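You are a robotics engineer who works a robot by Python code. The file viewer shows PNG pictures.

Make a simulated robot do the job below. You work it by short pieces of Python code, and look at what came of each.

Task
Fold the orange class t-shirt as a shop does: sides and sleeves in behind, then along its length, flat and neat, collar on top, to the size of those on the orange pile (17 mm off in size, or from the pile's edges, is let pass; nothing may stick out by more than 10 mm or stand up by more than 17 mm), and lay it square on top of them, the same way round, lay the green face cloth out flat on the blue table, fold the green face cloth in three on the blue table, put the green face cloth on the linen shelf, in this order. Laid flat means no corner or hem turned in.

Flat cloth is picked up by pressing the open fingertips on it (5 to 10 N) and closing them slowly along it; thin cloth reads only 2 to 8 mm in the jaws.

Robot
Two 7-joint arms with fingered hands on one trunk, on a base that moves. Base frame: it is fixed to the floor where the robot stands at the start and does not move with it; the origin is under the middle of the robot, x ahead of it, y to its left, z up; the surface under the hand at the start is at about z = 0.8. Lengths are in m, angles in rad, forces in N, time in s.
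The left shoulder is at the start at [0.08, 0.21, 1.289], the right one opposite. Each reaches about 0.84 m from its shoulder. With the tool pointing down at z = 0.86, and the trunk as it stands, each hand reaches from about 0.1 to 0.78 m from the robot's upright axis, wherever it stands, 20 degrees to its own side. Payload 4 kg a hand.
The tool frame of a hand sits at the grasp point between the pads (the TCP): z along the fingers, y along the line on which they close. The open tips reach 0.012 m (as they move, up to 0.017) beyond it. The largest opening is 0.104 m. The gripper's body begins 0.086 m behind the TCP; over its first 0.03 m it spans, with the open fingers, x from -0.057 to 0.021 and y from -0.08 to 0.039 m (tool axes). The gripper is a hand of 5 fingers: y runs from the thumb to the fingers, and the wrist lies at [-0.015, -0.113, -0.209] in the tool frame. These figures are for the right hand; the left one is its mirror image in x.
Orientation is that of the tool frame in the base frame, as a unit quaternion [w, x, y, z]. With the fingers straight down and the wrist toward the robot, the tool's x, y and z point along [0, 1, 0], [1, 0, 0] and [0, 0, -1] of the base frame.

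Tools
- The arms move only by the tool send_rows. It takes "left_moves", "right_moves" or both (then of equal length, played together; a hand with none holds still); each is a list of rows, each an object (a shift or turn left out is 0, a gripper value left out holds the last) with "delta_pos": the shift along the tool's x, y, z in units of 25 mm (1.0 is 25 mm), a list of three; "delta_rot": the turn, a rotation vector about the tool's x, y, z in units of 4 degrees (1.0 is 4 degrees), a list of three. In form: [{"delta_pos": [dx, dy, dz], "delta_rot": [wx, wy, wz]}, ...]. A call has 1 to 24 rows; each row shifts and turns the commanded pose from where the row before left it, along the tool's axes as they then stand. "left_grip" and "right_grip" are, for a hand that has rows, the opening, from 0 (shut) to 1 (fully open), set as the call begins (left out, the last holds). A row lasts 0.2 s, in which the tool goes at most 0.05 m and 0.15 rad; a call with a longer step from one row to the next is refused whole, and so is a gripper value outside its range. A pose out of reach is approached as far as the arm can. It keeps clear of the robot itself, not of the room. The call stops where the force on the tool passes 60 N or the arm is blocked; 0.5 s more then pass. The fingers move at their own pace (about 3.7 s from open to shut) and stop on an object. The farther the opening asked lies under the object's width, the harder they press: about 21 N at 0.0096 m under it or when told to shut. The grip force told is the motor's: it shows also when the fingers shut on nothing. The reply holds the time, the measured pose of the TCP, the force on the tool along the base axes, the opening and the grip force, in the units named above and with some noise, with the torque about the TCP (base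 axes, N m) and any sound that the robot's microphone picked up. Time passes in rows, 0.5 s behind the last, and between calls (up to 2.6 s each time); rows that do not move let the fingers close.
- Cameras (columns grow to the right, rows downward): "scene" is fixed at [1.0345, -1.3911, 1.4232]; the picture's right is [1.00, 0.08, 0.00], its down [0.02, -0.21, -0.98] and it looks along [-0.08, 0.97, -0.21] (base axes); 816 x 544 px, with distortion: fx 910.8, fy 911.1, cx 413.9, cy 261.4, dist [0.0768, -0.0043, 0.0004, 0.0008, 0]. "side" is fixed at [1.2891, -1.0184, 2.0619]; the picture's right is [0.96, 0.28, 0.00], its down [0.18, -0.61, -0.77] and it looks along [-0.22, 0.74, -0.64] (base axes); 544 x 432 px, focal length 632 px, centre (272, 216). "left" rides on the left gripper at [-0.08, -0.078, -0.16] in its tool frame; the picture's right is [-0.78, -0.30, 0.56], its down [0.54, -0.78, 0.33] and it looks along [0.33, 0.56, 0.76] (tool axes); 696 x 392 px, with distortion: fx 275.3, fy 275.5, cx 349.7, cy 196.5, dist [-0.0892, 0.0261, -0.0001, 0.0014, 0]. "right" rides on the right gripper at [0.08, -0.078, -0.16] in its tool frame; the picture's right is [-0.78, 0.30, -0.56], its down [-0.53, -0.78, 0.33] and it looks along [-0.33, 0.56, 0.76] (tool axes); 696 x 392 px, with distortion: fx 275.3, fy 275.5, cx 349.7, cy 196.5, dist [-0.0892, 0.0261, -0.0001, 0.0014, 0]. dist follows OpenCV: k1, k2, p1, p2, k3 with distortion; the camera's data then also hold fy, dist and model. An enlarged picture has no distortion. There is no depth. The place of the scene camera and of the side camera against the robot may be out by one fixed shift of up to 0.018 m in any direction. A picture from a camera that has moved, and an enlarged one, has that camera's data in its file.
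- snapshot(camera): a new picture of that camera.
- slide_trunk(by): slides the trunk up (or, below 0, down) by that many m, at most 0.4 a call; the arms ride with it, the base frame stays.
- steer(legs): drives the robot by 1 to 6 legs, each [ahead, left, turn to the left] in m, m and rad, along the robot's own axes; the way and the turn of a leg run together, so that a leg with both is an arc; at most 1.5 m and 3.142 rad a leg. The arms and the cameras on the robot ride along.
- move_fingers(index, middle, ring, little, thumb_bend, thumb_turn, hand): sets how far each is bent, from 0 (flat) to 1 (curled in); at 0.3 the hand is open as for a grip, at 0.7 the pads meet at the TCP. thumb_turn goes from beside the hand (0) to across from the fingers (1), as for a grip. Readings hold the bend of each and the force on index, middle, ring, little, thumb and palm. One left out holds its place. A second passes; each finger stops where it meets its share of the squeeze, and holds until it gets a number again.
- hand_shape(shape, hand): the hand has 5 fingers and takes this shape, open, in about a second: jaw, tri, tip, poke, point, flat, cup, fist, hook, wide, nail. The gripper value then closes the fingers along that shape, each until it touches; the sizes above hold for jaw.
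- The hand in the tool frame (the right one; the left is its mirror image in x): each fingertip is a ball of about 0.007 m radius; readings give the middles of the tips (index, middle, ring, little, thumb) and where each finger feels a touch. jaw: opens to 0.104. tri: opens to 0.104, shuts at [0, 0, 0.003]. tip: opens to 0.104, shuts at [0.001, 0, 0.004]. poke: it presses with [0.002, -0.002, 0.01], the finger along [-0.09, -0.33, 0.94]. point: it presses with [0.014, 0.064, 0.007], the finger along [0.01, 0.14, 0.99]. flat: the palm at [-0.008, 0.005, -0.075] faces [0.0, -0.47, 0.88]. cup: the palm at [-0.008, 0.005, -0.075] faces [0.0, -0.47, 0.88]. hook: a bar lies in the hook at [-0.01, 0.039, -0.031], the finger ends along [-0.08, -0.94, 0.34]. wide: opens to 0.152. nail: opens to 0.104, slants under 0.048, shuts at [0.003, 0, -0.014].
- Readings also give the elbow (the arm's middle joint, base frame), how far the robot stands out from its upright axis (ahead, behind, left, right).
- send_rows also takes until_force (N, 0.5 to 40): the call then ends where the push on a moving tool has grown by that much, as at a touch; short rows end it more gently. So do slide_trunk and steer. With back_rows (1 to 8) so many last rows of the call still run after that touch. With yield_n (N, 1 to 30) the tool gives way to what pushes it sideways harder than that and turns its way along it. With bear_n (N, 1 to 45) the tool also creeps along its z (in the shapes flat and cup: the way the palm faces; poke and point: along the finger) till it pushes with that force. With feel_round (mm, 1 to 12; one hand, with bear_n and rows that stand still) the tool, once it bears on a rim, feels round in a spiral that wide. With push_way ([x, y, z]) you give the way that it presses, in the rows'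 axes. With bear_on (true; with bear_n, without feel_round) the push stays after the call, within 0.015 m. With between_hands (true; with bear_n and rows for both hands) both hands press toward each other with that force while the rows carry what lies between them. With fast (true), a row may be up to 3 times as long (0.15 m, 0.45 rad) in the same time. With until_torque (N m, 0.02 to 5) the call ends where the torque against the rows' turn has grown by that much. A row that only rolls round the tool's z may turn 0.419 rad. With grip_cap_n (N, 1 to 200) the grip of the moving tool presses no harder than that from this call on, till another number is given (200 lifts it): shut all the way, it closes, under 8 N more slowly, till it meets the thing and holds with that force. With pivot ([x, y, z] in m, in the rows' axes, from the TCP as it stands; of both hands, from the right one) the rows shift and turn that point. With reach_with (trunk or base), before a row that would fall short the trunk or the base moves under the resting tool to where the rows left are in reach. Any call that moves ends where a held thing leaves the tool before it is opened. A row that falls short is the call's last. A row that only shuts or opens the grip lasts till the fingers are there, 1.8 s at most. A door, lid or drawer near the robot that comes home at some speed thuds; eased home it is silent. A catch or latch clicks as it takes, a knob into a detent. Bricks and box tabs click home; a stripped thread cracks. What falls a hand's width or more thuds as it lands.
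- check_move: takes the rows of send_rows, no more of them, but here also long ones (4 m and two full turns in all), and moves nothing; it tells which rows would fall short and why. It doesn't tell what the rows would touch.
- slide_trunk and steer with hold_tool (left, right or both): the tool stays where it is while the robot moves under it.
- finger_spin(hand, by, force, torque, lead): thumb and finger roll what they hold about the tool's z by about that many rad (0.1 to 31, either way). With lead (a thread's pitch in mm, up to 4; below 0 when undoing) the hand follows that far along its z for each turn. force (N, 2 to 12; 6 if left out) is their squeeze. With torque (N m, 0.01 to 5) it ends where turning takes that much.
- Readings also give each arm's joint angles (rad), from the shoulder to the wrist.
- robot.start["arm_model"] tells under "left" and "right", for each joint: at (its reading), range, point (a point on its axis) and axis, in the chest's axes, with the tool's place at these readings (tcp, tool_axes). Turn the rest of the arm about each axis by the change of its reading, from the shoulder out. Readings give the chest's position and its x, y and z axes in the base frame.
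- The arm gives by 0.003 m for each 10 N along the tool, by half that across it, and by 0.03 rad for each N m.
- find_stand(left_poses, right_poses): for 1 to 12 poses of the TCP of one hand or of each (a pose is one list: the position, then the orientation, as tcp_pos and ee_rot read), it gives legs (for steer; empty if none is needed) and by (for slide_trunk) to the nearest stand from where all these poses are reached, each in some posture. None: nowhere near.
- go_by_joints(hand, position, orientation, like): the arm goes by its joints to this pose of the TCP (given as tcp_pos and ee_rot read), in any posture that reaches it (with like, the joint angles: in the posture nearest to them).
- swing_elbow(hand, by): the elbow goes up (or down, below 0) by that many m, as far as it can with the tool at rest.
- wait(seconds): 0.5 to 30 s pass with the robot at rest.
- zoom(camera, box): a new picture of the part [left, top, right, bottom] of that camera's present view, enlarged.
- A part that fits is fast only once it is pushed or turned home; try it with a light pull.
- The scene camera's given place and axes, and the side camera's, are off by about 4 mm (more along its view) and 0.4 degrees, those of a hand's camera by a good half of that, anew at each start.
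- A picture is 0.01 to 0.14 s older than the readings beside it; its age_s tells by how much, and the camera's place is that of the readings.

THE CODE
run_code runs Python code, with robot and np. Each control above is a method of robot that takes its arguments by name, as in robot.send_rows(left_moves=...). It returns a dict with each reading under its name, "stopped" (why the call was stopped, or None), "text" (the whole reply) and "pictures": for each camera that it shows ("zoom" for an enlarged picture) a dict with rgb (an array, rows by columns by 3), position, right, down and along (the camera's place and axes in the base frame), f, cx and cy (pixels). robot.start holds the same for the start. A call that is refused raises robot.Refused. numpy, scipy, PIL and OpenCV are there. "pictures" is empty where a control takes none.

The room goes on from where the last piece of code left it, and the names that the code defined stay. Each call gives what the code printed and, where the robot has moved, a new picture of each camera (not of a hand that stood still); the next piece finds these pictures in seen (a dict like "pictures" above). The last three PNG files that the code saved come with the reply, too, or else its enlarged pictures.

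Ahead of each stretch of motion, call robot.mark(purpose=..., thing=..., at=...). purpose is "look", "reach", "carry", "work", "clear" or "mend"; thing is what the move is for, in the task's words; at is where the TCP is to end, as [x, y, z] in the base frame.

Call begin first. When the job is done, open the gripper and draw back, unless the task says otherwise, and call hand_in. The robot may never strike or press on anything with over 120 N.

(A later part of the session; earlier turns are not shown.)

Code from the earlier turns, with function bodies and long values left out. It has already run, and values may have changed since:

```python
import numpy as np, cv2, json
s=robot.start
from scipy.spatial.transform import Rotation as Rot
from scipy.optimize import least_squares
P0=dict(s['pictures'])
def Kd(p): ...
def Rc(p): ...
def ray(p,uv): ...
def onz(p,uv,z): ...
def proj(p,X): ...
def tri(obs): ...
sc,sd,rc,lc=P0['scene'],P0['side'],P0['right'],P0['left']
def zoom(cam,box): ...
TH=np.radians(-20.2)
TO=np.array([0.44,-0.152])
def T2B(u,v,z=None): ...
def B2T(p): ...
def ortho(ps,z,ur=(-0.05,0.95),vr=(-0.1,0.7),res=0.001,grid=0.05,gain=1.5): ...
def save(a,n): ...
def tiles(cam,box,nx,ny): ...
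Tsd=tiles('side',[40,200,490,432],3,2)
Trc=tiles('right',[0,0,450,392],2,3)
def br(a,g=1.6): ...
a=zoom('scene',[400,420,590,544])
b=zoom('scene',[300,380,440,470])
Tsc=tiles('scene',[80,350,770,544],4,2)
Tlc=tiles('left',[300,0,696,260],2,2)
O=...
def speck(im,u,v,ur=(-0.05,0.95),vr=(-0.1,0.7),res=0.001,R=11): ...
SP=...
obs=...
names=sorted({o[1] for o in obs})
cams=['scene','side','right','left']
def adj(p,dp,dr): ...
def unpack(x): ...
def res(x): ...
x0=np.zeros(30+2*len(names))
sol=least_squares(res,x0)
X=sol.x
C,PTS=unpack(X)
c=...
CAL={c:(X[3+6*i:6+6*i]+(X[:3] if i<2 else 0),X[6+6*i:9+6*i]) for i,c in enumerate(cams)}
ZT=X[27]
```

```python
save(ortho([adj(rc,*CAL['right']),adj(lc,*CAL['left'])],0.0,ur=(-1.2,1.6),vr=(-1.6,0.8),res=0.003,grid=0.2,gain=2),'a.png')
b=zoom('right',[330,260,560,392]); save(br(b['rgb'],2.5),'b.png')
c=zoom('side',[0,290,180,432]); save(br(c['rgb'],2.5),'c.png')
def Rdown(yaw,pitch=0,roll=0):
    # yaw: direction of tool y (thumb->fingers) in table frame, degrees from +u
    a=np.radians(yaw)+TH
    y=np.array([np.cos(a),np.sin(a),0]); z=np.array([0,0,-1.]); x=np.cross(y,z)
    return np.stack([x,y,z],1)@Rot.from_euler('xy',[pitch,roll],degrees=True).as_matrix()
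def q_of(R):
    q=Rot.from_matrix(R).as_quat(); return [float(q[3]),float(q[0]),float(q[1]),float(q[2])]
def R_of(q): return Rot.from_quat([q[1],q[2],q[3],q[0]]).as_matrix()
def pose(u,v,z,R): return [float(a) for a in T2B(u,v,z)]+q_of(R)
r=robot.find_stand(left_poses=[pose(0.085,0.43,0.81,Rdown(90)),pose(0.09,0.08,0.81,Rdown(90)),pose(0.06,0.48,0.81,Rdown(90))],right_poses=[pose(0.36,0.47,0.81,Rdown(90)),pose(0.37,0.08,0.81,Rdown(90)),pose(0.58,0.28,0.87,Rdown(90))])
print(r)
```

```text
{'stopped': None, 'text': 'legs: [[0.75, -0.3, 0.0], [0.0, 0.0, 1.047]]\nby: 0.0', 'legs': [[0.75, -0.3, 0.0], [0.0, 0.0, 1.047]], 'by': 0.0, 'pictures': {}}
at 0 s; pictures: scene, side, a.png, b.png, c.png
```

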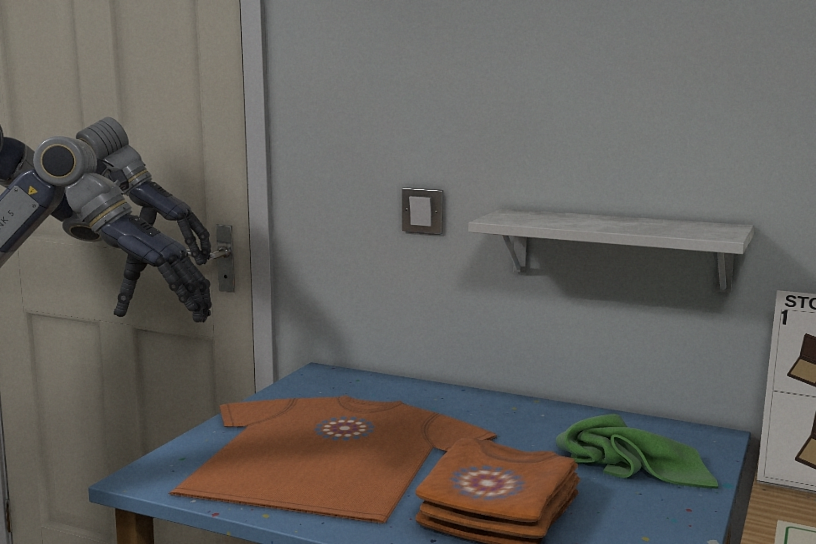

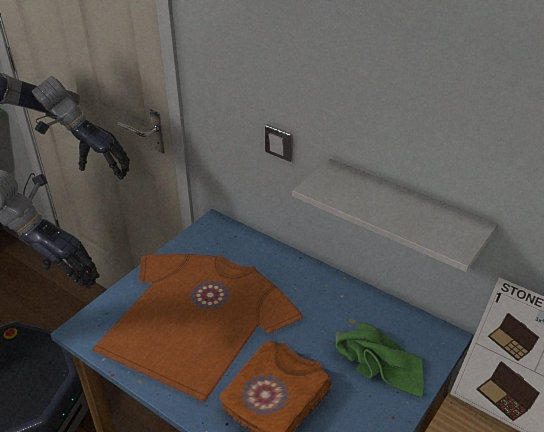

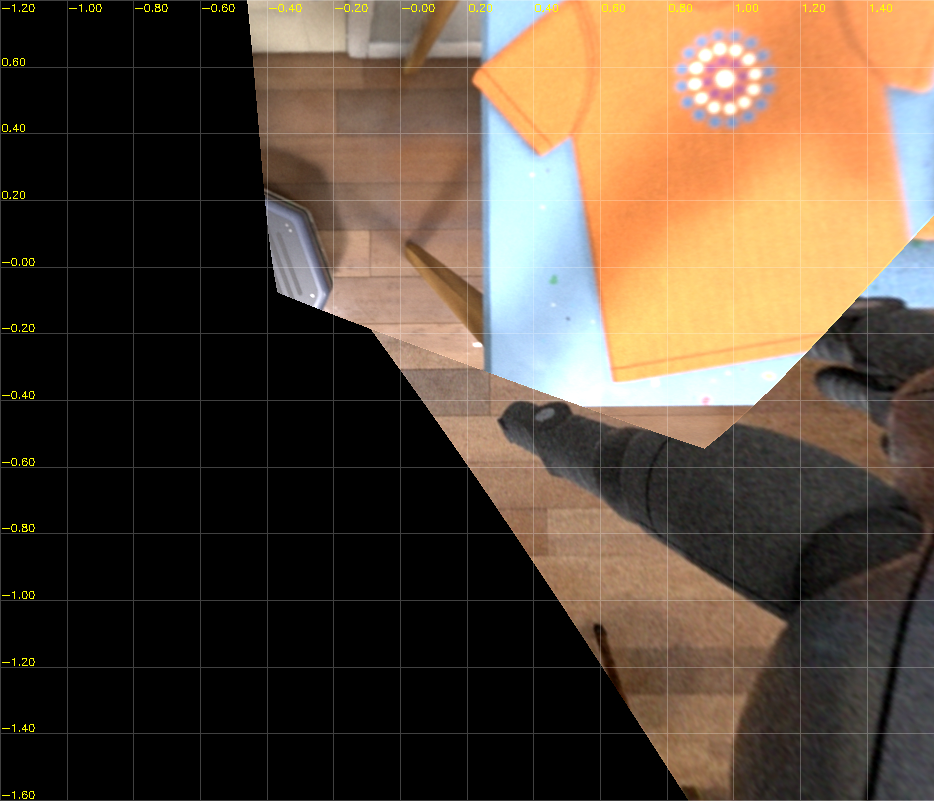

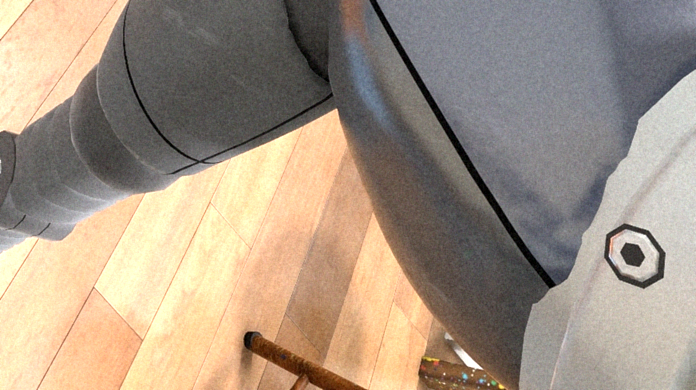

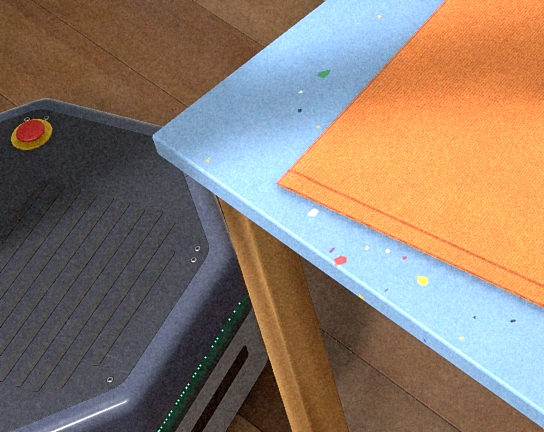

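```python
AM=s['arm_model']
def fk(h,q,full=False):
    m=AM[h]; R=np.eye(3); t=np.zeros(3); pts=[];axs=[]
    for i in range(7):
        p=np.array(m['point'][i]); a=np.array(m['axis'][i]); a=a/np.linalg.norm(a)
        pts.append(R@p+t); axs.append(R@a)
        Ri=Rot.from_rotvec(a*(q[i]-m['at'][i])).as_matrix()
        t=R@(p-Ri@p)+t; R=R@Ri
    T=R@np.array(m['tcp'])+t; A=R@np.array(m['tool_axes']).T
    return (T,A,np.array(pts),np.array(axs)) if full else (T,A)
def ik(h,p,R,q0,it=60):
    q=np.array(q0,float); rg=np.array(AM[h]['range']); lo=rg[:,0]+0.05; hi=rg[:,1]-0.05
    for k in range(it):
        T,A,pts,axs=fk(h,q,True)
        e=np.r_[p-T,0.3*Rot.from_matrix(R@A.T).as_rotvec()]
        if np.linalg.norm(e)<3e-4: break
        J=np.r_[np.cross(axs,T-pts).T,0.3*axs.T]
        act=np.ones(7)
        for _ in range(2):
            Jw=J*act; dq=Jw.T@np.linalg.solve(Jw@Jw.T+1e-4*np.eye(6),e)
            act=act*~(((q<=lo)&(dq<0))|((q>=hi)&(dq>0)))
        dq*=min(1,0.3/max(np.abs(dq).max(),1e-9)); q=np.clip(q+dq,lo,hi)
    return q,np.linalg.norm(e),pts[3]
def chest(u,v,head,z=1.2884):
    return T2B(u,v,z),Rot.from_euler('z',np.radians(head)+TH).as_matrix()
def reach(h,st,u,v,z,R,q0=None):
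    c,Rc_=chest(*st); q,e,el=ik(h,Rc_.T@(T2B(u,v,z)-c),Rc_.T@R,q0 if q0 is not None else AM[h]['at'])
    return q,e,B2T(Rc_@el+c)
for h in AM:
    T,A,pts,axs=fk(h,AM[h]['at'],True); print(h,np.linalg.norm(pts[3]-pts[1]),np.linalg.norm(pts[5]-pts[3]),A.T@(pts[5]-T),A.T@(pts[6]-T))
for zc in(1.2884,1.2):
  for vv in(-0.3,-0.22):
    st=(0.23,vv,90,zc); print('stand',st)
    for h,u,v in[('right',0.36,0.47),('right',0.39,0.50),('right',0.24,0.5),('right',0.48,0.17),('right',0.15,0.17),('right',0.37,0.08)]:
        print(h,u,v,[ (y,'ok' if reach(h,st,u,v,0.81,Rdown(y))[1]<1e-3 else '--') for y in(0,45,90,135,180,225)])
```

```text
left 0.30065910929156964 0.30065476879637215 [ 0.015  -0.1135 -0.2092] [ 0.0151 -0.0714 -0.1533]
right 0.300737842647047 0.30069409704881134 [-0.0149 -0.1134 -0.2092] [-0.0149 -0.0713 -0.1533]
stand (0.23, -0.3, 90, 1.2884)
right 0.36 0.47 [(0, '--'), (45, '--'), (90, '--'), (135, '--'), (180, '--'), (225, '--')]
right 0.39 0.5 [(0, '--'), (45, '--'), (90, '--'), (135, '--'), (180, '--'), (225, '--')]
right 0.24 0.5 [(0, '--'), (45, '--'), (90, '--'), (135, '--'), (180, '--'), (225, '--')]
right 0.48 0.17 [(0, 'ok'), (45, 'ok'), (90, 'ok'), (135, 'ok'), (180, 'ok'), (225, 'ok')]
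right 0.15 0.17 [(0, '--'), (45, 'ok'), (90, 'ok'), (135, 'ok'), (180, 'ok'), (225, 'ok')]
right 0.37 0.08 [(0, 'ok'), (45, 'ok'), (90, 'ok'), (135, 'ok'), (180, 'ok'), (225, 'ok')]
stand (0.23, -0.22, 90, 1.2884)
right 0.36 0.47 [(0, '--'), (45, '--'), (90, 'ok'), (135, '--'), (180, '--'), (225, '--')]
right 0.39 0.5 [(0, '--'), (45, '--'), (90, 'ok'), (135, '--'), (180, '--'), (225, '--')]
right 0.24 0.5 [(0, '--'), (45, '--'), (90, '--'), (135, '--'), (180, '--'), (225, '--')]
right 0.48 0.17 [(0, 'ok'), (45, 'ok'), (90, 'ok'), (135, 'ok'), (180, 'ok'), (225, 'ok')]
right 0.15 0.17 [(0, 'ok'), (45, 'ok'), (90, 'ok'), (135, 'ok'), (180, 'ok'), (225, 'ok')]
right 0.37 0.08 [(0, 'ok'), (45, 'ok'), (90, 'ok'), (135, 'ok'), (180, 'ok'), (225, 'ok')]
stand (0.23, -0.3, 90, 1.2)
right 0.36 0.47 [(0, '--'), (45, '--'), (90, '--'), (135, '--'), (180, '--'), (225, '--')]
right 0.39 0.5 [(0, '--'), (45, '--'), (90, '--'), (135, '--'), (180, '--'), (225, '--')]
right 0.24 0.5 [(0, '--'), (45, '--'), (90, '--'), (135, '--'), (180, '--'), (225, '--')]
right 0.48 0.17 [(0, 'ok'), (45, 'ok'), (90, 'ok'), (135, 'ok'), (180, 'ok'), (225, 'ok')]
right 0.15 0.17 [(0, 'ok'), (45, 'ok'), (90, 'ok'), (135, 'ok'), (180, 'ok'), (225, 'ok')]
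right 0.37 0.08 [(0, 'ok'), (45, 'ok'), (90, 'ok'), (135, 'ok'), (180, 'ok'), (225, 'ok')]
stand (0.23, -0.22, 90, 1.2)
right 0.36 0.47 [(0, '--'), (45, 'ok'), (90, 'ok'), (135, 'ok'), (180, '--'), (225, '--')]
right 0.39 0.5 [(0, '--'), (45, 'ok'), (90, 'ok'), (135, '--'), (180, '--'), (225, '--')]
right 0.24 0.5 [(0, '--'), (45, '--'), (90, 'ok'), (135, '--'), (180, '--'), (225, '--')]
right 0.48 0.17 [(0, 'ok'), (45, 'ok'), (90, 'ok'), (135, 'ok'), (180, 'ok'), (225, 'ok')]
right 0.15 0.17 [(0, 'ok'), (45, 'ok'), (90, 'ok'), (135, 'ok'), (180, 'ok'), (225, 'ok')]
right 0.37 0.08 [(0, '--'), (45, 'ok'), (90, 'ok'), (135, 'ok'), (180, 'ok'), (225, 'ok')]
at 0 s; pictures: none, as the robot has not moved
```

```python
ST=dict(s)
def upd(r):
    for k,v in r.items():
        if k not in('pictures',): ST[k]=v
    return r
def base():
    x,y,h=ST['robot x, y, heading']; uv=B2T(np.array([x,y])); return uv[0],uv[1],np.degrees(h-TH)
def leg_to(u,v,head,frm=None):
    u0,v0,h0=frm if frm is not None else base()
    d=np.array([u-u0,v-v0]); a=np.radians(h0); th=np.radians(head-h0)
    d=np.array([[np.cos(a),np.sin(a)],[-np.sin(a),np.cos(a)]])@d
    if abs(th)>1e-4:
        V=np.array([[np.sin(th),-(1-np.cos(th))],[1-np.cos(th),np.sin(th)]])/th; d=np.linalg.solve(V,d)
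    return [float(d[0]),float(d[1]),float(th)]
def show(r=None):
    if r is not None and r.get('stopped'): print('STOPPED',r['stopped'])
    for h in('left','right'):
        print(h,'uvz',B2T(np.array(ST[h+'_tcp_pos'])),'F',ST[h+'_force'],'w',ST[h+'_width'],'grip',ST[h+'_finger_force'],'ff',ST.get(h+'_finger forces'))
    print('t',ST['time'],'base',np.round(base(),3),'chest z',ST['chest position'][2])
L=leg_to(0.33,-0.37,90); print(L)
robot.mark(purpose='reach',thing='orange class t-shirt',at=[float(a) for a in T2B(0.5,0.2,1.08)])
r=upd(robot.steer(legs=[L])); print(r['text']); show(r)
```

```text
[0.16954769085386923, -0.9141883864919557, 1.219239817892042]
time: 4.7
left_tcp_pos: [0.5875, -0.1172, 1.0747]
left_ee_rot: [0.0, 0.171, 0.985, -0.001]
left_force: [-0.8, 0.1, 1.6]
left_wrist_torque: [-0.18, 0.11, 0.14]
left_width: 0.1037
left_finger_force: 0.0
left_shape: jaw
left_bend: [0.3, 0.3, 0.3, 0.3, 0.3, 0.97]
left_finger forces: [0.0, 0.0, 0.0, 0.0, 0.0, 0.1]
left_fingertips: [[-0.0065, 0.0577, 0.0027], [0.0107, 0.0589, 0.0042], [0.0279, 0.0594, 0.0004], [0.043, 0.0563, -0.0188], [0.0002, -0.0586, 0.0022]]
left_joint angles: [0.981, 0.977, -1.218, 2.149, 0.674, -1.71, 0.757]
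left_elbow: [0.29, -0.272, 1.115]
right_tcp_pos: [0.9782, -0.1268, 1.0795]
right_ee_rot: [-0.001, 0.171, 0.985, -0.001]
right_force: [-0.5, 2.3, -0.3]
right_wrist_torque: [-0.22, -0.02, -0.14]
right_width: 0.1037
right_finger_force: 0.2
right_shape: jaw
right_bend: [0.3, 0.3, 0.3, 0.3, 0.3, 0.97]
right_finger forces: [0.0, 0.0, 0.0, 0.0, 0.1, 0.0]
right_fingertips: [[0.0057, 0.0587, 0.0024], [-0.0111, 0.0588, 0.0036], [-0.0277, 0.0589, 0.0002], [-0.0425, 0.0572, -0.019], [0.0014, -0.0594, 0.0022]]
right_joint angles: [0.18, 0.77, -0.323, 1.665, 0.147, -1.754, 0.206]
right_elbow: [0.949, -0.434, 1.06]
trunk travel left (down, up): [-0.664, 0.176]
robot x, y, heading: [0.6186, -0.6047, 1.229]
stands out: [0.65, 0.27, 0.5, 0.31]
chest position: [0.6238, -0.6015, 1.2885]
chest axes: [[0.3374, 0.9414, -0.0025], [-0.9414, 0.3374, 0.0009], [0.0017, 0.002, 1.0]]
cut short: leg 1
left uvz [0.1264 0.0836 1.0747] F [-0.8, 0.1, 1.6] w 0.1037 grip 0.0 ff [0.0, 0.0, 0.0, 0.0, 0.0, 0.1]
right uvz [0.4964 0.2095 1.0795] F [-0.5, 2.3, -0.3] w 0.1037 grip 0.2 ff [0.0, 0.0, 0.0, 0.0, 0.1, 0.0]
t 4.7 base [ 0.324 -0.363 90.617] chest z 1.2885
at 5 s; pictures: scene, right, left, side
```

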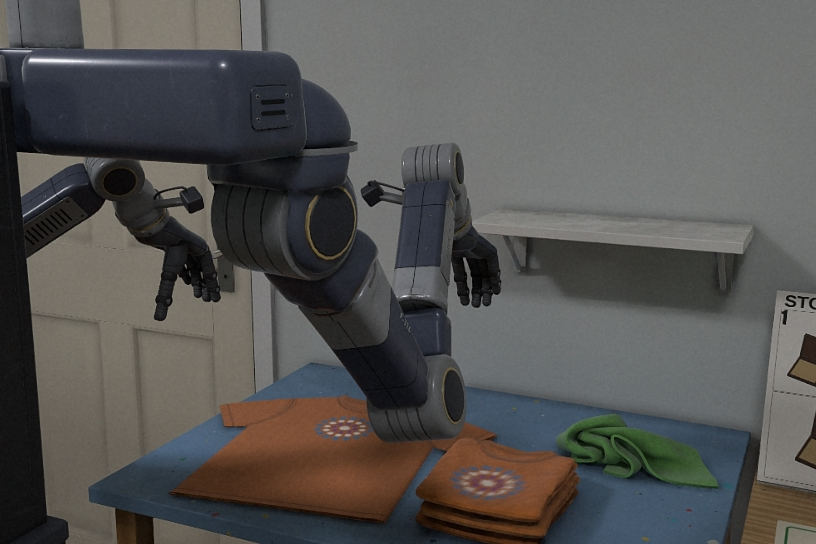

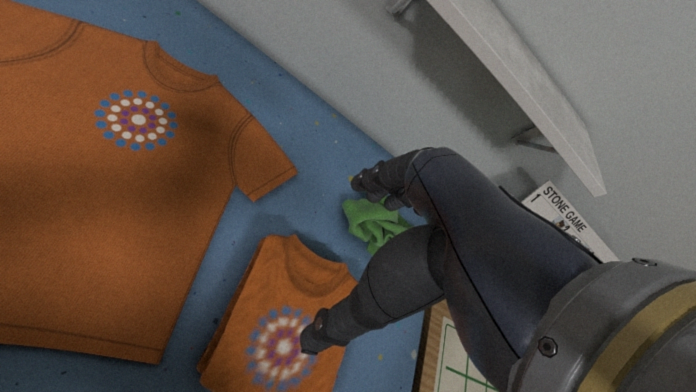

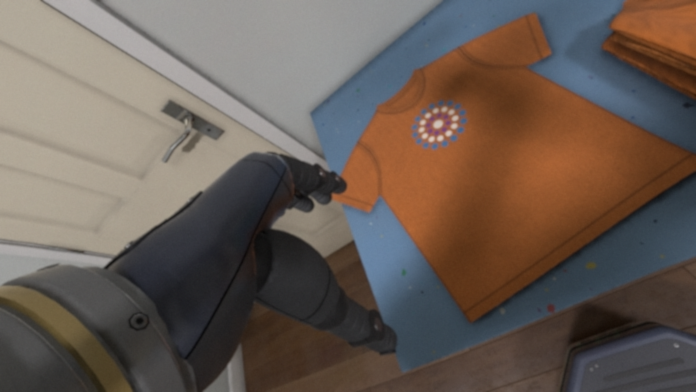

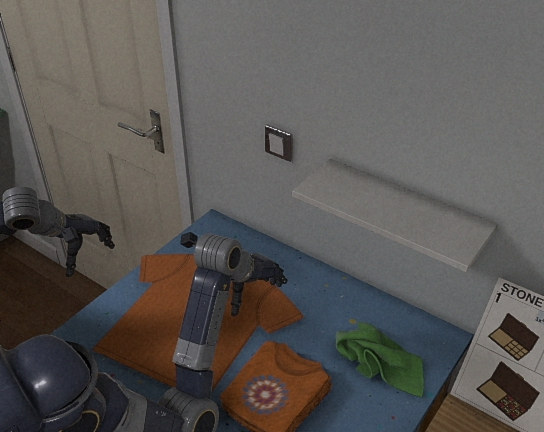

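```python
def cam_now(c,p):
    # apply calibration; for hand cameras the correction rides with the hand
    if c in('scene','side'): return adj(p,*CAL[c])
    M=Rc(p).T@Rc(P0[c]); return adj(p,M@CAL[c][0],M@CAL[c][1])
def snap(c): return cam_now(c,robot.snapshot(camera=c)['pictures'][c])
def zc(c,box): return cam_now(c,zoom(c,box))
def on_u(p,uv,u):
    o,v=ray(p,uv); o2=B2T(o); v2=B2T(o+v)-o2; return o2+v2*(u-o2[0])/v2[0]
def on_v(p,uv,vv):
    o,v=ray(p,uv); o2=B2T(o); v2=B2T(o+v)-o2; return o2+v2*(vv-o2[1])/v2[1]
S1={c:cam_now(c,seen[c]) for c in seen}
for uv in[(25,200),(45,500),(67,520)]: print(uv,on_u(S1['scene'],uv,0.324),on_u(S1['scene'],uv,0.41))
print('leg',[on_v(C['scene'],uv,0.03) for uv in[(115,520),(137,525),(154,525)]], B2T(onz(C['left'],(578,253),0)),B2T(onz(C['left'],(435,272),0)))
# base corners seen from left cam at the start and now
for z in(0.2,0.25,0.3):
    print(z,[onz(C['left'],uv,z) for uv in[(567,349),(652,322)]],[B2T(onz(S1['left'],uv,z)) for uv in[(567,349),(652,322)]])
zz=zoom('side',[0,290,180,432])
save(ortho([S1['left']],ZT+0.004),'a.png'); save(ortho([S1['right']],ZT+0.004),'b.png')
save(ortho([C['side']],0.27,ur=(-0.9,0.2),vr=(-0.5,0.5),res=0.0015,grid=0.1,gain=2.5),'c.png')
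```

```text
(25, 200) [ 0.324 -0.367  1.301] [ 0.41   -0.444   1.3167]
(45, 500) [ 0.324  -0.3729  1.0173] [ 0.41   -0.4491  1.0702]
(67, 520) [ 0.324  -0.3491  0.9854] [ 0.41   -0.4284  1.0425]
leg [array([0.0117, 0.03  , 0.7336]), array([0.0546, 0.03  , 0.7347]), array([0.0875, 0.03  , 0.7419])] [ 0.0256  0.0655 -0.    ] [0.0177 0.5963 0.    ]
0.2 [array([0.2563, 0.1131, 0.2   ]), array([ 0.2516, -0.0948,  0.2   ])] [array([ 0.2111, -0.1078,  0.2   ]), array([ 0.419 , -0.1107,  0.2   ])]
0.25 [array([0.2618, 0.1133, 0.25  ]), array([ 0.2573, -0.0846,  0.25  ])] [array([ 0.2109, -0.1023,  0.25  ]), array([ 0.4088, -0.1051,  0.25  ])]
0.3 [array([0.2673, 0.1134, 0.3   ]), array([ 0.263 , -0.0744,  0.3   ])] [array([ 0.2108, -0.0968,  0.3   ]), array([ 0.3987, -0.0994,  0.3   ])]
at 5 s; pictures: a.png, b.png, c.png
```

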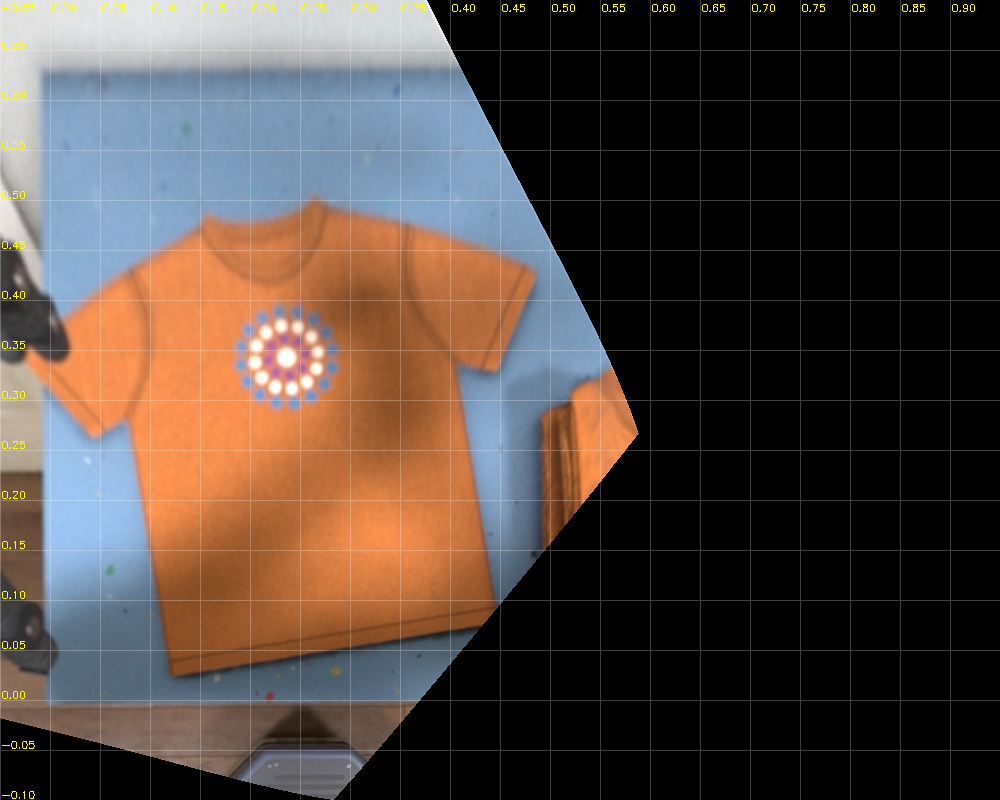

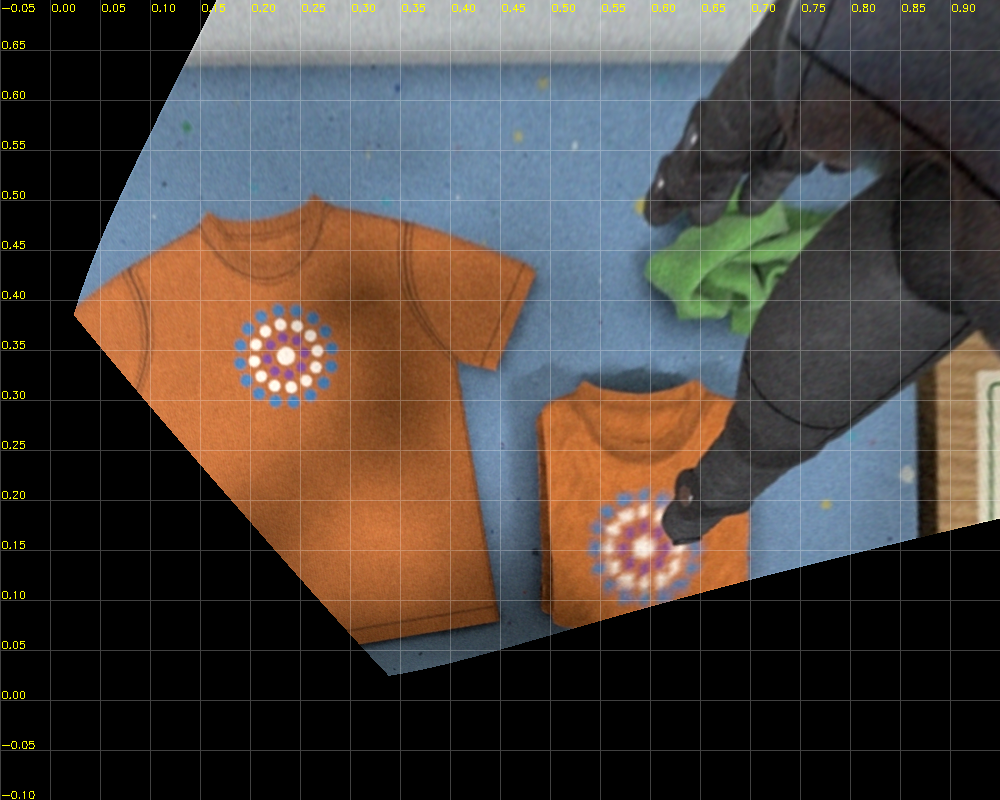

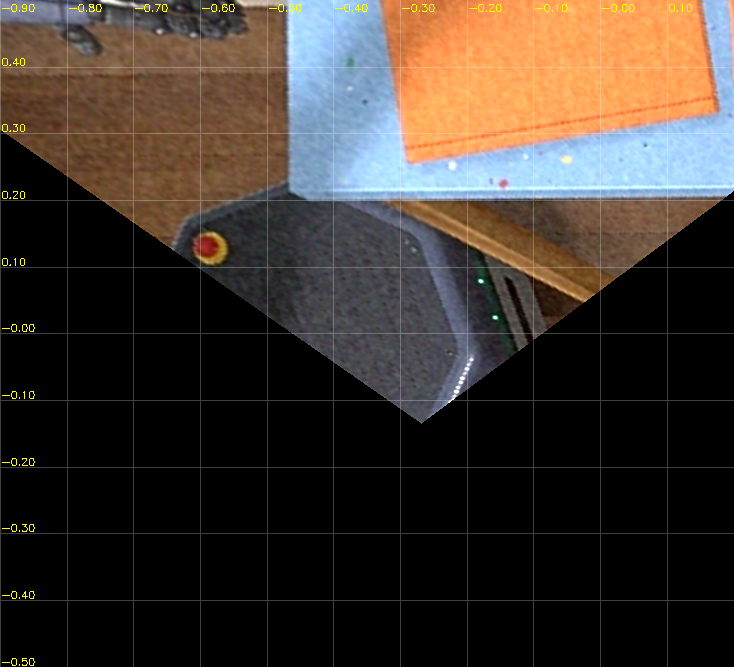

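```python
def segd(a,b,c,d):
    t=np.linspace(0,1,12)[:,None]; A=a+(b-a)*t; B=c+(d-c)*t
    return np.linalg.norm(A[:,None]-B[None],axis=2).min()
def caps(h,q):
    T,A,pts,axs=fk(h,q,True); sx=1 if h=='right' else -1
    f=lambda v:T+A@np.array([v[0]*sx,v[1],v[2]])
    return [(pts[1],pts[3],0.055),(pts[3],pts[5],0.045),(pts[5],f([-0.017,-0.02,-0.09]),0.045),(f([-0.017,0,-0.07]),f([-0.012,0,-0.015]),0.04),(f([0.08,-0.078,-0.16]),f([0.03,-0.078,-0.16]),0.025)]
def test(st,Lp,Rp,ql=None,qr=None):
    ql,el,ell=reach('left',st,*Lp,q0=ql); qr,er,elr=reach('right',st,*Rp,q0=qr)
    d=min(segd(a,b,c,d_)-r1-r2 for a,b,r1 in caps('left',ql) for c,d_,r2 in caps('right',qr))
    print(f'eL {el*1000:.0f} eR {er*1000:.0f} gap {d:.3f} qL',np.round(ql,1),'qR',np.round(qr,1),'elb',np.round(ell,2),np.round(elr,2))
    return ql,qr
for st in[(0.46,-0.17,115),(0.42,-0.2,110),(0.5,-0.2,125),(0.36,-0.17,105)]:
    print(st)
    for yl,yr in[(144,195),(130,175)]:
        ql,qr=test(st,(0.425,0.10,0.81,Rdown(yl)),(0.455,0.42,0.81,Rdown(yr)))
print('lay')
for st in[(0.25,-0.28,90),(0.25,-0.28,90,1.38)]:
    print(st); ql=qr=None
    for (v,zl,zr,pl,pr) in[(0.06,1.22,1.31,35,40),(0.2,1.08,1.17,20,25),(0.42,0.87,0.96,10,10),(0.45,0.84,0.92,10,10),(0.33,0.82,0.82,0,0)]:
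        ql,qr=test(st,(0.05,v,zl,Rdown(45,-pl)),(0.36,v,zr,Rdown(96,-pr)),ql,qr)
print(Rdown(90+20.2*0,-30)[:,2],B2T(np.r_[TO,0]+Rdown(90,-30)[:,2]))
```

```text
(0.46, -0.17, 115)
eL 0 eR 0 gap 0.058 qL [-0.5  0.4 -1.2  1.4 -0.2 -1.9  2.1] qR [ 0.5  0.7 -0.4  0.7  0.9 -1.5 -1.7] elb [ 0.23 -0.08  1.01] [0.63 0.17 1.05]
eL 0 eR 0 gap 0.040 qL [ 0.7 -0.3 -1.8  1.5 -1.  -1.4  1.4] qR [ 0.5  0.6 -0.4  0.9  0.8 -1.3 -1.4] elb [ 0.32 -0.25  1.01] [0.64 0.13 1.02]
(0.42, -0.2, 110)
eL 0 eR 0 gap 0.075 qL [-0.7  0.5 -1.   1.2 -0.1 -1.9  2.1] qR [ 0.4  0.9 -0.4  0.3  1.  -1.4 -1.9] elb [ 0.22 -0.07  1.02] [0.6  0.18 1.1 ]
eL 0 eR 0 gap 0.041 qL [-0.5  0.4 -1.2  1.3 -0.2 -1.8  1.9] qR [ 0.4  0.7 -0.4  0.7  0.9 -1.3 -1.5] elb [ 0.2  -0.08  1.01] [0.62 0.13 1.05]
(0.5, -0.2, 125)
eL 0 eR 0 gap 0.060 qL [-0.5  0.5 -1.2  1.3 -0.2 -1.7  1.9] qR [ 0.6  0.7 -0.3  0.7  0.9 -1.4 -1.7] elb [ 0.25 -0.13  1.02] [0.63 0.17 1.06]
eL 0 eR 0 gap 0.042 qL [-0.3  0.4 -1.3  1.4 -0.3 -1.6  1.7] qR [ 0.6  0.6 -0.3  0.9  0.8 -1.3 -1.4] elb [ 0.24 -0.16  1.01] [0.64 0.13 1.03]
(0.36, -0.17, 105)
eL 0 eR 0 gap 0.049 qL [-1.   0.5 -0.7  1.1 -0.2 -1.9  2.2] qR [ 0.4  0.9 -0.4  0.5  1.  -1.5 -1.9] elb [ 0.21 -0.05  1.02] [0.58 0.17 1.08]
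eL 0 eR 0 gap 0.015 qL [-0.8  0.5 -1.1  1.2 -0.1 -1.9  2.1] qR [ 0.5  0.7 -0.4  0.8  0.9 -1.4 -1.6] elb [ 0.19 -0.02  1.02] [0.59 0.13 1.04]
lay
(0.25, -0.28, 90)
eL 0 eR 11 gap 0.209 qL [ 1.6  0.8 -0.8  2.3  1.8 -1.4 -0.3] qR [ 0.7  2.  -0.6  2.5  1.2 -2.   1.6] elb [-0.17 -0.23  1.07] [ 0.65 -0.01  1.41]
eL 0 eR 0 gap 0.240 qL [ 1.3  0.8 -1.1  1.9  1.3 -1.2 -0.5] qR [ 0.8  1.6 -1.5  2.2  0.6 -1.4  1.4] elb [-0.17 -0.16  1.08] [ 0.69 -0.02  1.31]
eL 0 eR 0 gap 0.225 qL [ 0.3  1.1 -0.9  0.3  1.7 -0.9 -1.3] qR [ 0.4  1.4 -1.8  1.   0.8 -0.7  1. ] elb [-0.06  0.04  1.13] [0.59 0.06 1.23]
eL 25 eR 0 gap 0.213 qL [ 0.2  1.1 -0.8  0.1  1.7 -0.8 -1.5] qR [ 0.2  1.3 -1.8  0.7  0.9 -0.5  0.9] elb [-0.03  0.05  1.14] [0.55 0.07 1.21]
eL 0 eR 0 gap 0.189 qL [ 0.6  0.9 -1.2  0.8  1.3 -0.8 -0.9] qR [ 0.4  1.1 -1.9  1.   0.7 -0.6  1.1] elb [-0.1  -0.03  1.09] [0.59 0.04 1.17]
(0.25, -0.28, 90, 1.38)
eL 0 eR 55 gap 0.158 qL [ 1.8  0.2 -1.   2.3  1.5 -1.7 -0.7] qR [-0.8  0.6 -0.2  2.5 -1.  -2.   0. ] elb [-0.01 -0.23  1.09] [ 0.34 -0.09  1.13]
eL 0 eR 0 gap 0.240 qL [ 1.3  0.5 -1.1  1.8  1.2 -1.2 -0.8] qR [-0.5  0.2  0.2  2.2 -0.2 -1.3  0.1] elb [-0.09 -0.19  1.11] [ 0.44 -0.18  1.08]
eL 27 eR 0 gap 0.214 qL [ 0.2  1.  -0.7  0.1  1.7 -0.7 -1.6] qR [-0.3  0.7  0.2  0.8 -0.1 -0.7 -0. ] elb [-0.03  0.03  1.2 ] [ 0.41 -0.03  1.14]
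eL 63 eR 0 gap 0.203 qL [ 0.2  1.  -0.6  0.1  1.6 -0.7 -1.6] qR [-0.2  0.9  0.2  0.4 -0.2 -0.4 -0. ] elb [-0.02  0.03  1.2 ] [0.41 0.01 1.18]
eL 0 eR 0 gap 0.189 qL [ 0.3  0.8 -0.8  0.3  1.4 -0.7 -1.3] qR [-0.3  0.6  0.3  0.7 -0.2 -0.6  0. ] elb [-0.04 -0.01  1.17] [ 0.42 -0.07  1.12]
[ 0.1726  0.4692 -0.866 ] [ 0.     0.5   -0.866]
at 5 s; pictures: none, as the robot has not moved
```

```python
from scipy.interpolate import PchipInterpolator, CubicSpline
from scipy.spatial.transform import RotationSpline, Slerp
def cur(h): return np.array(ST[h+'_tcp_pos'],float),R_of(ST[h+'_ee_rot'])
def curT(h): return B2T(cur(h)[0])
def yaw_of(R): return np.degrees(np.arctan2(R[1,1],R[0,1])-TH)%360
def Rt(yaw,tilt=0,tdir=90):
    # fingers lean by tilt degrees toward table direction tdir
    a=np.radians(tdir)+TH; ax=np.array([np.sin(a),-np.cos(a),0])
    return Rot.from_rotvec(ax*np.radians(tilt)).as_matrix()@Rdown(yaw)
def to_rows(p,R,traj):
    rows=[]
    for p2,R2 in traj:
        rows.append({'delta_pos':[float(a) for a in R.T@(p2-p)/0.025],'delta_rot':[float(a) for a in np.degrees(Rot.from_matrix(R.T@R2).as_rotvec())/4]}); p,R=p2,R2
    return rows
def traj(h,keys,n,ts=None,ease=True,start=None):
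    p0,R0=start if start is not None else cur(h)
    ps=np.array([p0]+[T2B(*k[:3]) for k in keys]); Rs=[R0]
    for k in keys: Rs.append(k[3] if len(k)>3 else Rs[-1])
    ts=np.linspace(0,1,len(ps)) if ts is None else np.r_[0,ts]
    t=np.arange(1,n+1)/n
    if ease: t=0.5*t+0.5*(0.5-0.5*np.cos(np.pi*t))
    t=np.clip(t,0,1)
    Tt=np.array([B2T(p) for p in ps])
    P=PchipInterpolator(ts,Tt)(t); RR=Slerp(ts,Rot.from_matrix(Rs))(t).as_matrix()
    return [(T2B(*p),R) for p,R in zip(P,RR)]
def mk(L=None,R=None,n=None,ts=None,ease=True,vmax=0.035,wmax=0.13):
    K={h:k for h,k in(('left',L),('right',R)) if k is not None}
    for m in ([n] if n else range(2,200)):
        rows={h+'_moves':to_rows(*cur(h),traj(h,k,m,ts,ease)) for h,k in K.items()}
        a=max(np.linalg.norm(r['delta_pos'])*0.025 for v in rows.values() for r in v); b=max(np.linalg.norm(r['delta_rot'])*np.radians(4) for v in rows.values() for r in v)
        if a<=vmax and b<=wmax: break
    return rows
def chk(L=None,R=None,n=12,ts=None):
    r=robot.check_move(**mk(L,R,n,ts,ease=False)); print(r['text']); return r
LAST={}
def play(rows,gl=None,gr=None,**kw):
    n=len(next(iter(rows.values()))); k=int(np.ceil(n/24)); m=int(np.ceil(n/k))
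    for i in range(0,n,m):
        a={h:v[i:i+m] for h,v in rows.items()}
        if gl is not None and i==0: a['left_grip']=gl
        if gr is not None and i==0: a['right_grip']=gr
        r=upd(robot.send_rows(**a,**kw)); LAST['r']=r
        if r['stopped'] or 'short' in r['text']: print(r['text'][-500:]); break
    return r
def go(L=None,R=None,n=None,ts=None,ease=True,vmax=0.035,wmax=0.13,gl=None,gr=None,**kw):
    return play(mk(L,R,n,ts,ease,vmax,wmax),gl,gr,**kw)
def mark(purpose,thing,uvz): robot.mark(purpose=purpose,thing=thing,at=[float(a) for a in T2B(*uvz)])
def rel(st,u,v,z,yaw):
    # pose that becomes (u,v,z,yaw) once the base has gone from here to st
    b=base(); d=np.radians(b[2]-st[2]); M=np.array([[np.cos(d),-np.sin(d)],[np.sin(d),np.cos(d)]])
    p=M@np.array([u-st[0],v-st[1]])+np.array(b[:2]); return (p[0],p[1],z,Rdown(yaw+b[2]-st[2]))
SH='orange class t-shirt'
st1=(0.46,-0.18,115)
kl=rel(st1,0.41,0.09,0.92,140); kr=rel(st1,0.46,0.34,0.93,170)
print(kl[:3],kr[:3])
chk([kl],[kr])
```

```text
(np.float64(0.3898585402923169), np.float64(-0.09662671143137258), 0.92) (np.float64(0.5386091613208683), np.float64(0.11043186178794684), 0.93)
every row is in reach
left fingertips at the last pose, as now bent (base frame): [[0.772, -0.319, 0.917], [0.755, -0.32, 0.916], [0.738, -0.32, 0.92], [0.723, -0.325, 0.939], [0.777, -0.436, 0.918]]
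right fingertips at the last pose, as now bent (base frame): [[0.944, -0.191, 0.927], [0.957, -0.18, 0.926], [0.971, -0.17, 0.93], [0.985, -0.163, 0.949], [1.017, -0.283, 0.928]]
at 5 s; pictures: scene, side
```

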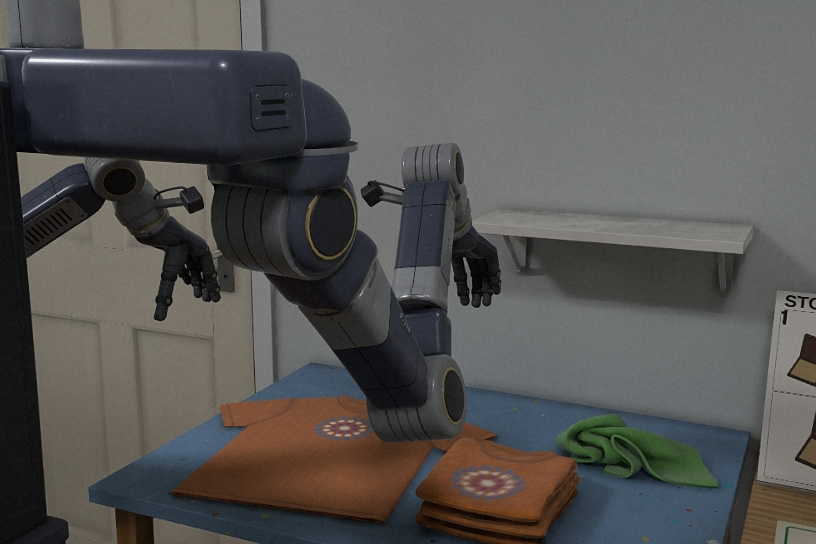

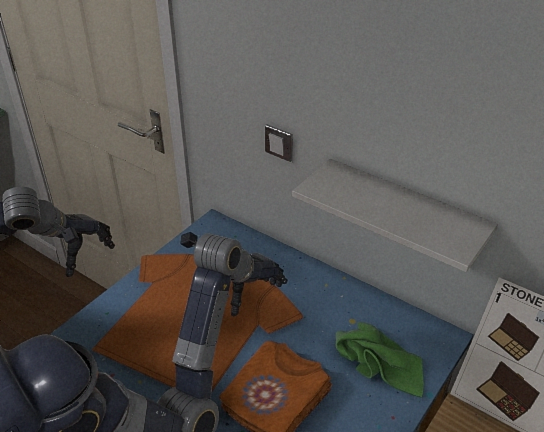

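```python
mark('reach',SH,(0.46,0.34,0.93))
r=go([kl],[kr],gl=0.36,gr=0.36); show(r)
print(ST['left_fingertips'],ST['right_fingertips'],ST['left_joint angles'],ST['right_joint angles'],ST['left_elbow'],ST['right_elbow'])
if not r['stopped'] and min(ST['left_elbow'][2],ST['right_elbow'][2])>0.95:
    r=upd(robot.steer(legs=[leg_to(*st1)])); show(r); print(r['text'][-100:])
```

```text
left uvz [ 0.3891 -0.0972  0.9198] F [-0.2, -1.0, -0.3] w 0.0378 grip 0.1 ff [0.1, 0.0, 0.0, 0.1, 0.0, 0.1]
right uvz [0.5377 0.1086 0.9302] F [1.8, 2.5, 0.3] w 0.0358 grip 0.0 ff [0.0, 0.0, 0.1, 0.0, 0.0, 0.1]
t 8.6 base [ 0.324 -0.363 90.502] chest z 1.289
[[-0.0055, 0.0249, 0.0044], [0.0117, 0.0259, 0.0036], [0.0276, 0.0259, 0.0001], [0.0427, 0.0284, -0.0127], [-0.0007, -0.0271, 0.0037]] [[0.0062, 0.0248, 0.0046], [-0.0112, 0.0259, 0.0041], [-0.0271, 0.0263, -0.0005], [-0.0432, 0.0293, -0.0114], [-0.0002, -0.0267, 0.0028]] [-0.375, 1.161, -1.85, 1.742, 0.801, -1.967, 2.623] [0.546, 0.363, -0.302, 1.639, 0.71, -1.679, -1.018] [0.619, -0.237, 1.174] [0.919, -0.549, 1.002]
left uvz [0.4123 0.0888 0.9197] F [-1.8, -0.7, -0.4] w 0.0378 grip 0.1 ff [0.0, 0.1, 0.0, 0.1, 0.0, 0.0]
right uvz [0.4628 0.338  0.9302] F [-1.3, 3.1, 1.3] w 0.0358 grip 0.0 ff [0.1, 0.1, 0.1, 0.0, 0.0, 0.0]
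t 10.9 base [  0.462  -0.176 114.623] chest z 1.289
, 1.289]
chest axes: [[-0.0791, 0.9969, -0.0025], [-0.9969, -0.0791, 0.0013], [0.0011, 0.0026, 1.0]]
at 11 s; pictures: scene, right, left, side
```

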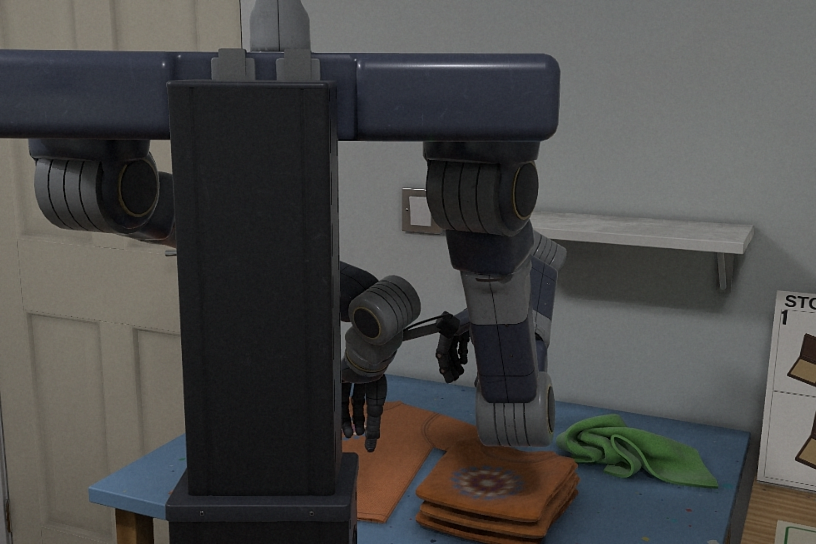

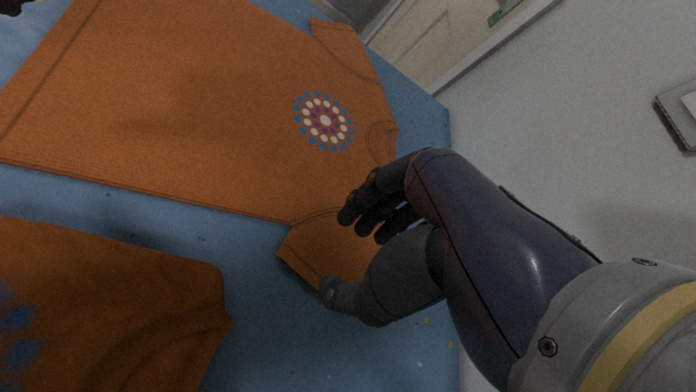

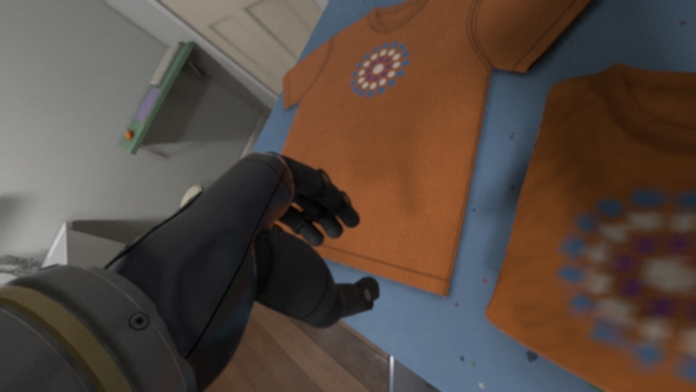

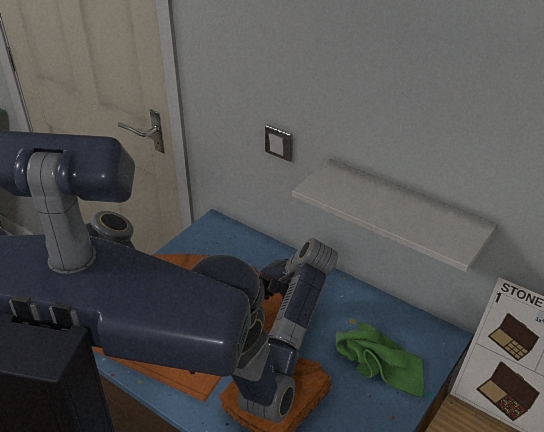

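```python
def S(c): return cam_now(c,seen[c])
def hs(*a):
    h=max(x.shape[0] for x in a); return np.hstack([np.pad(x,((0,h-x.shape[0]),(0,4),(0,0))) for x in a])
def vs(*a):
    w=max(x.shape[1] for x in a); return np.vstack([np.pad(x,((0,4),(0,w-x.shape[1]),(0,0))) for x in a])
save(hs(ortho(S('left'),ZT+0.004,ur=(0.3,0.55),vr=(0,0.46),res=0.0006,grid=0.02,gain=2),ortho(S('right'),ZT+0.004,ur=(0.3,0.55),vr=(0.04,0.5),res=0.0006,grid=0.02,gain=2.2)),'a.png')
GL=np.array([0.452,0.080])+0.038*np.array([np.cos(np.radians(144.4)),np.sin(np.radians(144.4))])
tip=np.array([0.489,0.432]); e1=np.array([np.cos(np.radians(160)),np.sin(np.radians(160))]); n1=np.array([np.cos(np.radians(250)),np.sin(np.radians(250))])
GR=tip+0.034*e1+0.018*n1
print(GL,GR)
chk([(*GL,0.85,Rdown(140)),(*GL,0.815)],[(*GR,0.85,Rdown(170)),(*GR,0.815)],n=4)
```

```text
[0.4211 0.1021] [0.4509 0.4267]
every row is in reach
left fingertips at the last pose, as now bent (base frame): [[0.863, -0.177, 0.811], [0.847, -0.185, 0.811], [0.833, -0.192, 0.815], [0.819, -0.199, 0.827], [0.883, -0.225, 0.812]]
right fingertips at the last pose, as now bent (base frame): [[0.986, 0.1, 0.811], [0.993, 0.115, 0.811], [1.001, 0.129, 0.815], [1.007, 0.145, 0.827], [1.033, 0.079, 0.812]]
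at 11 s; pictures: scene, side, a.png
```

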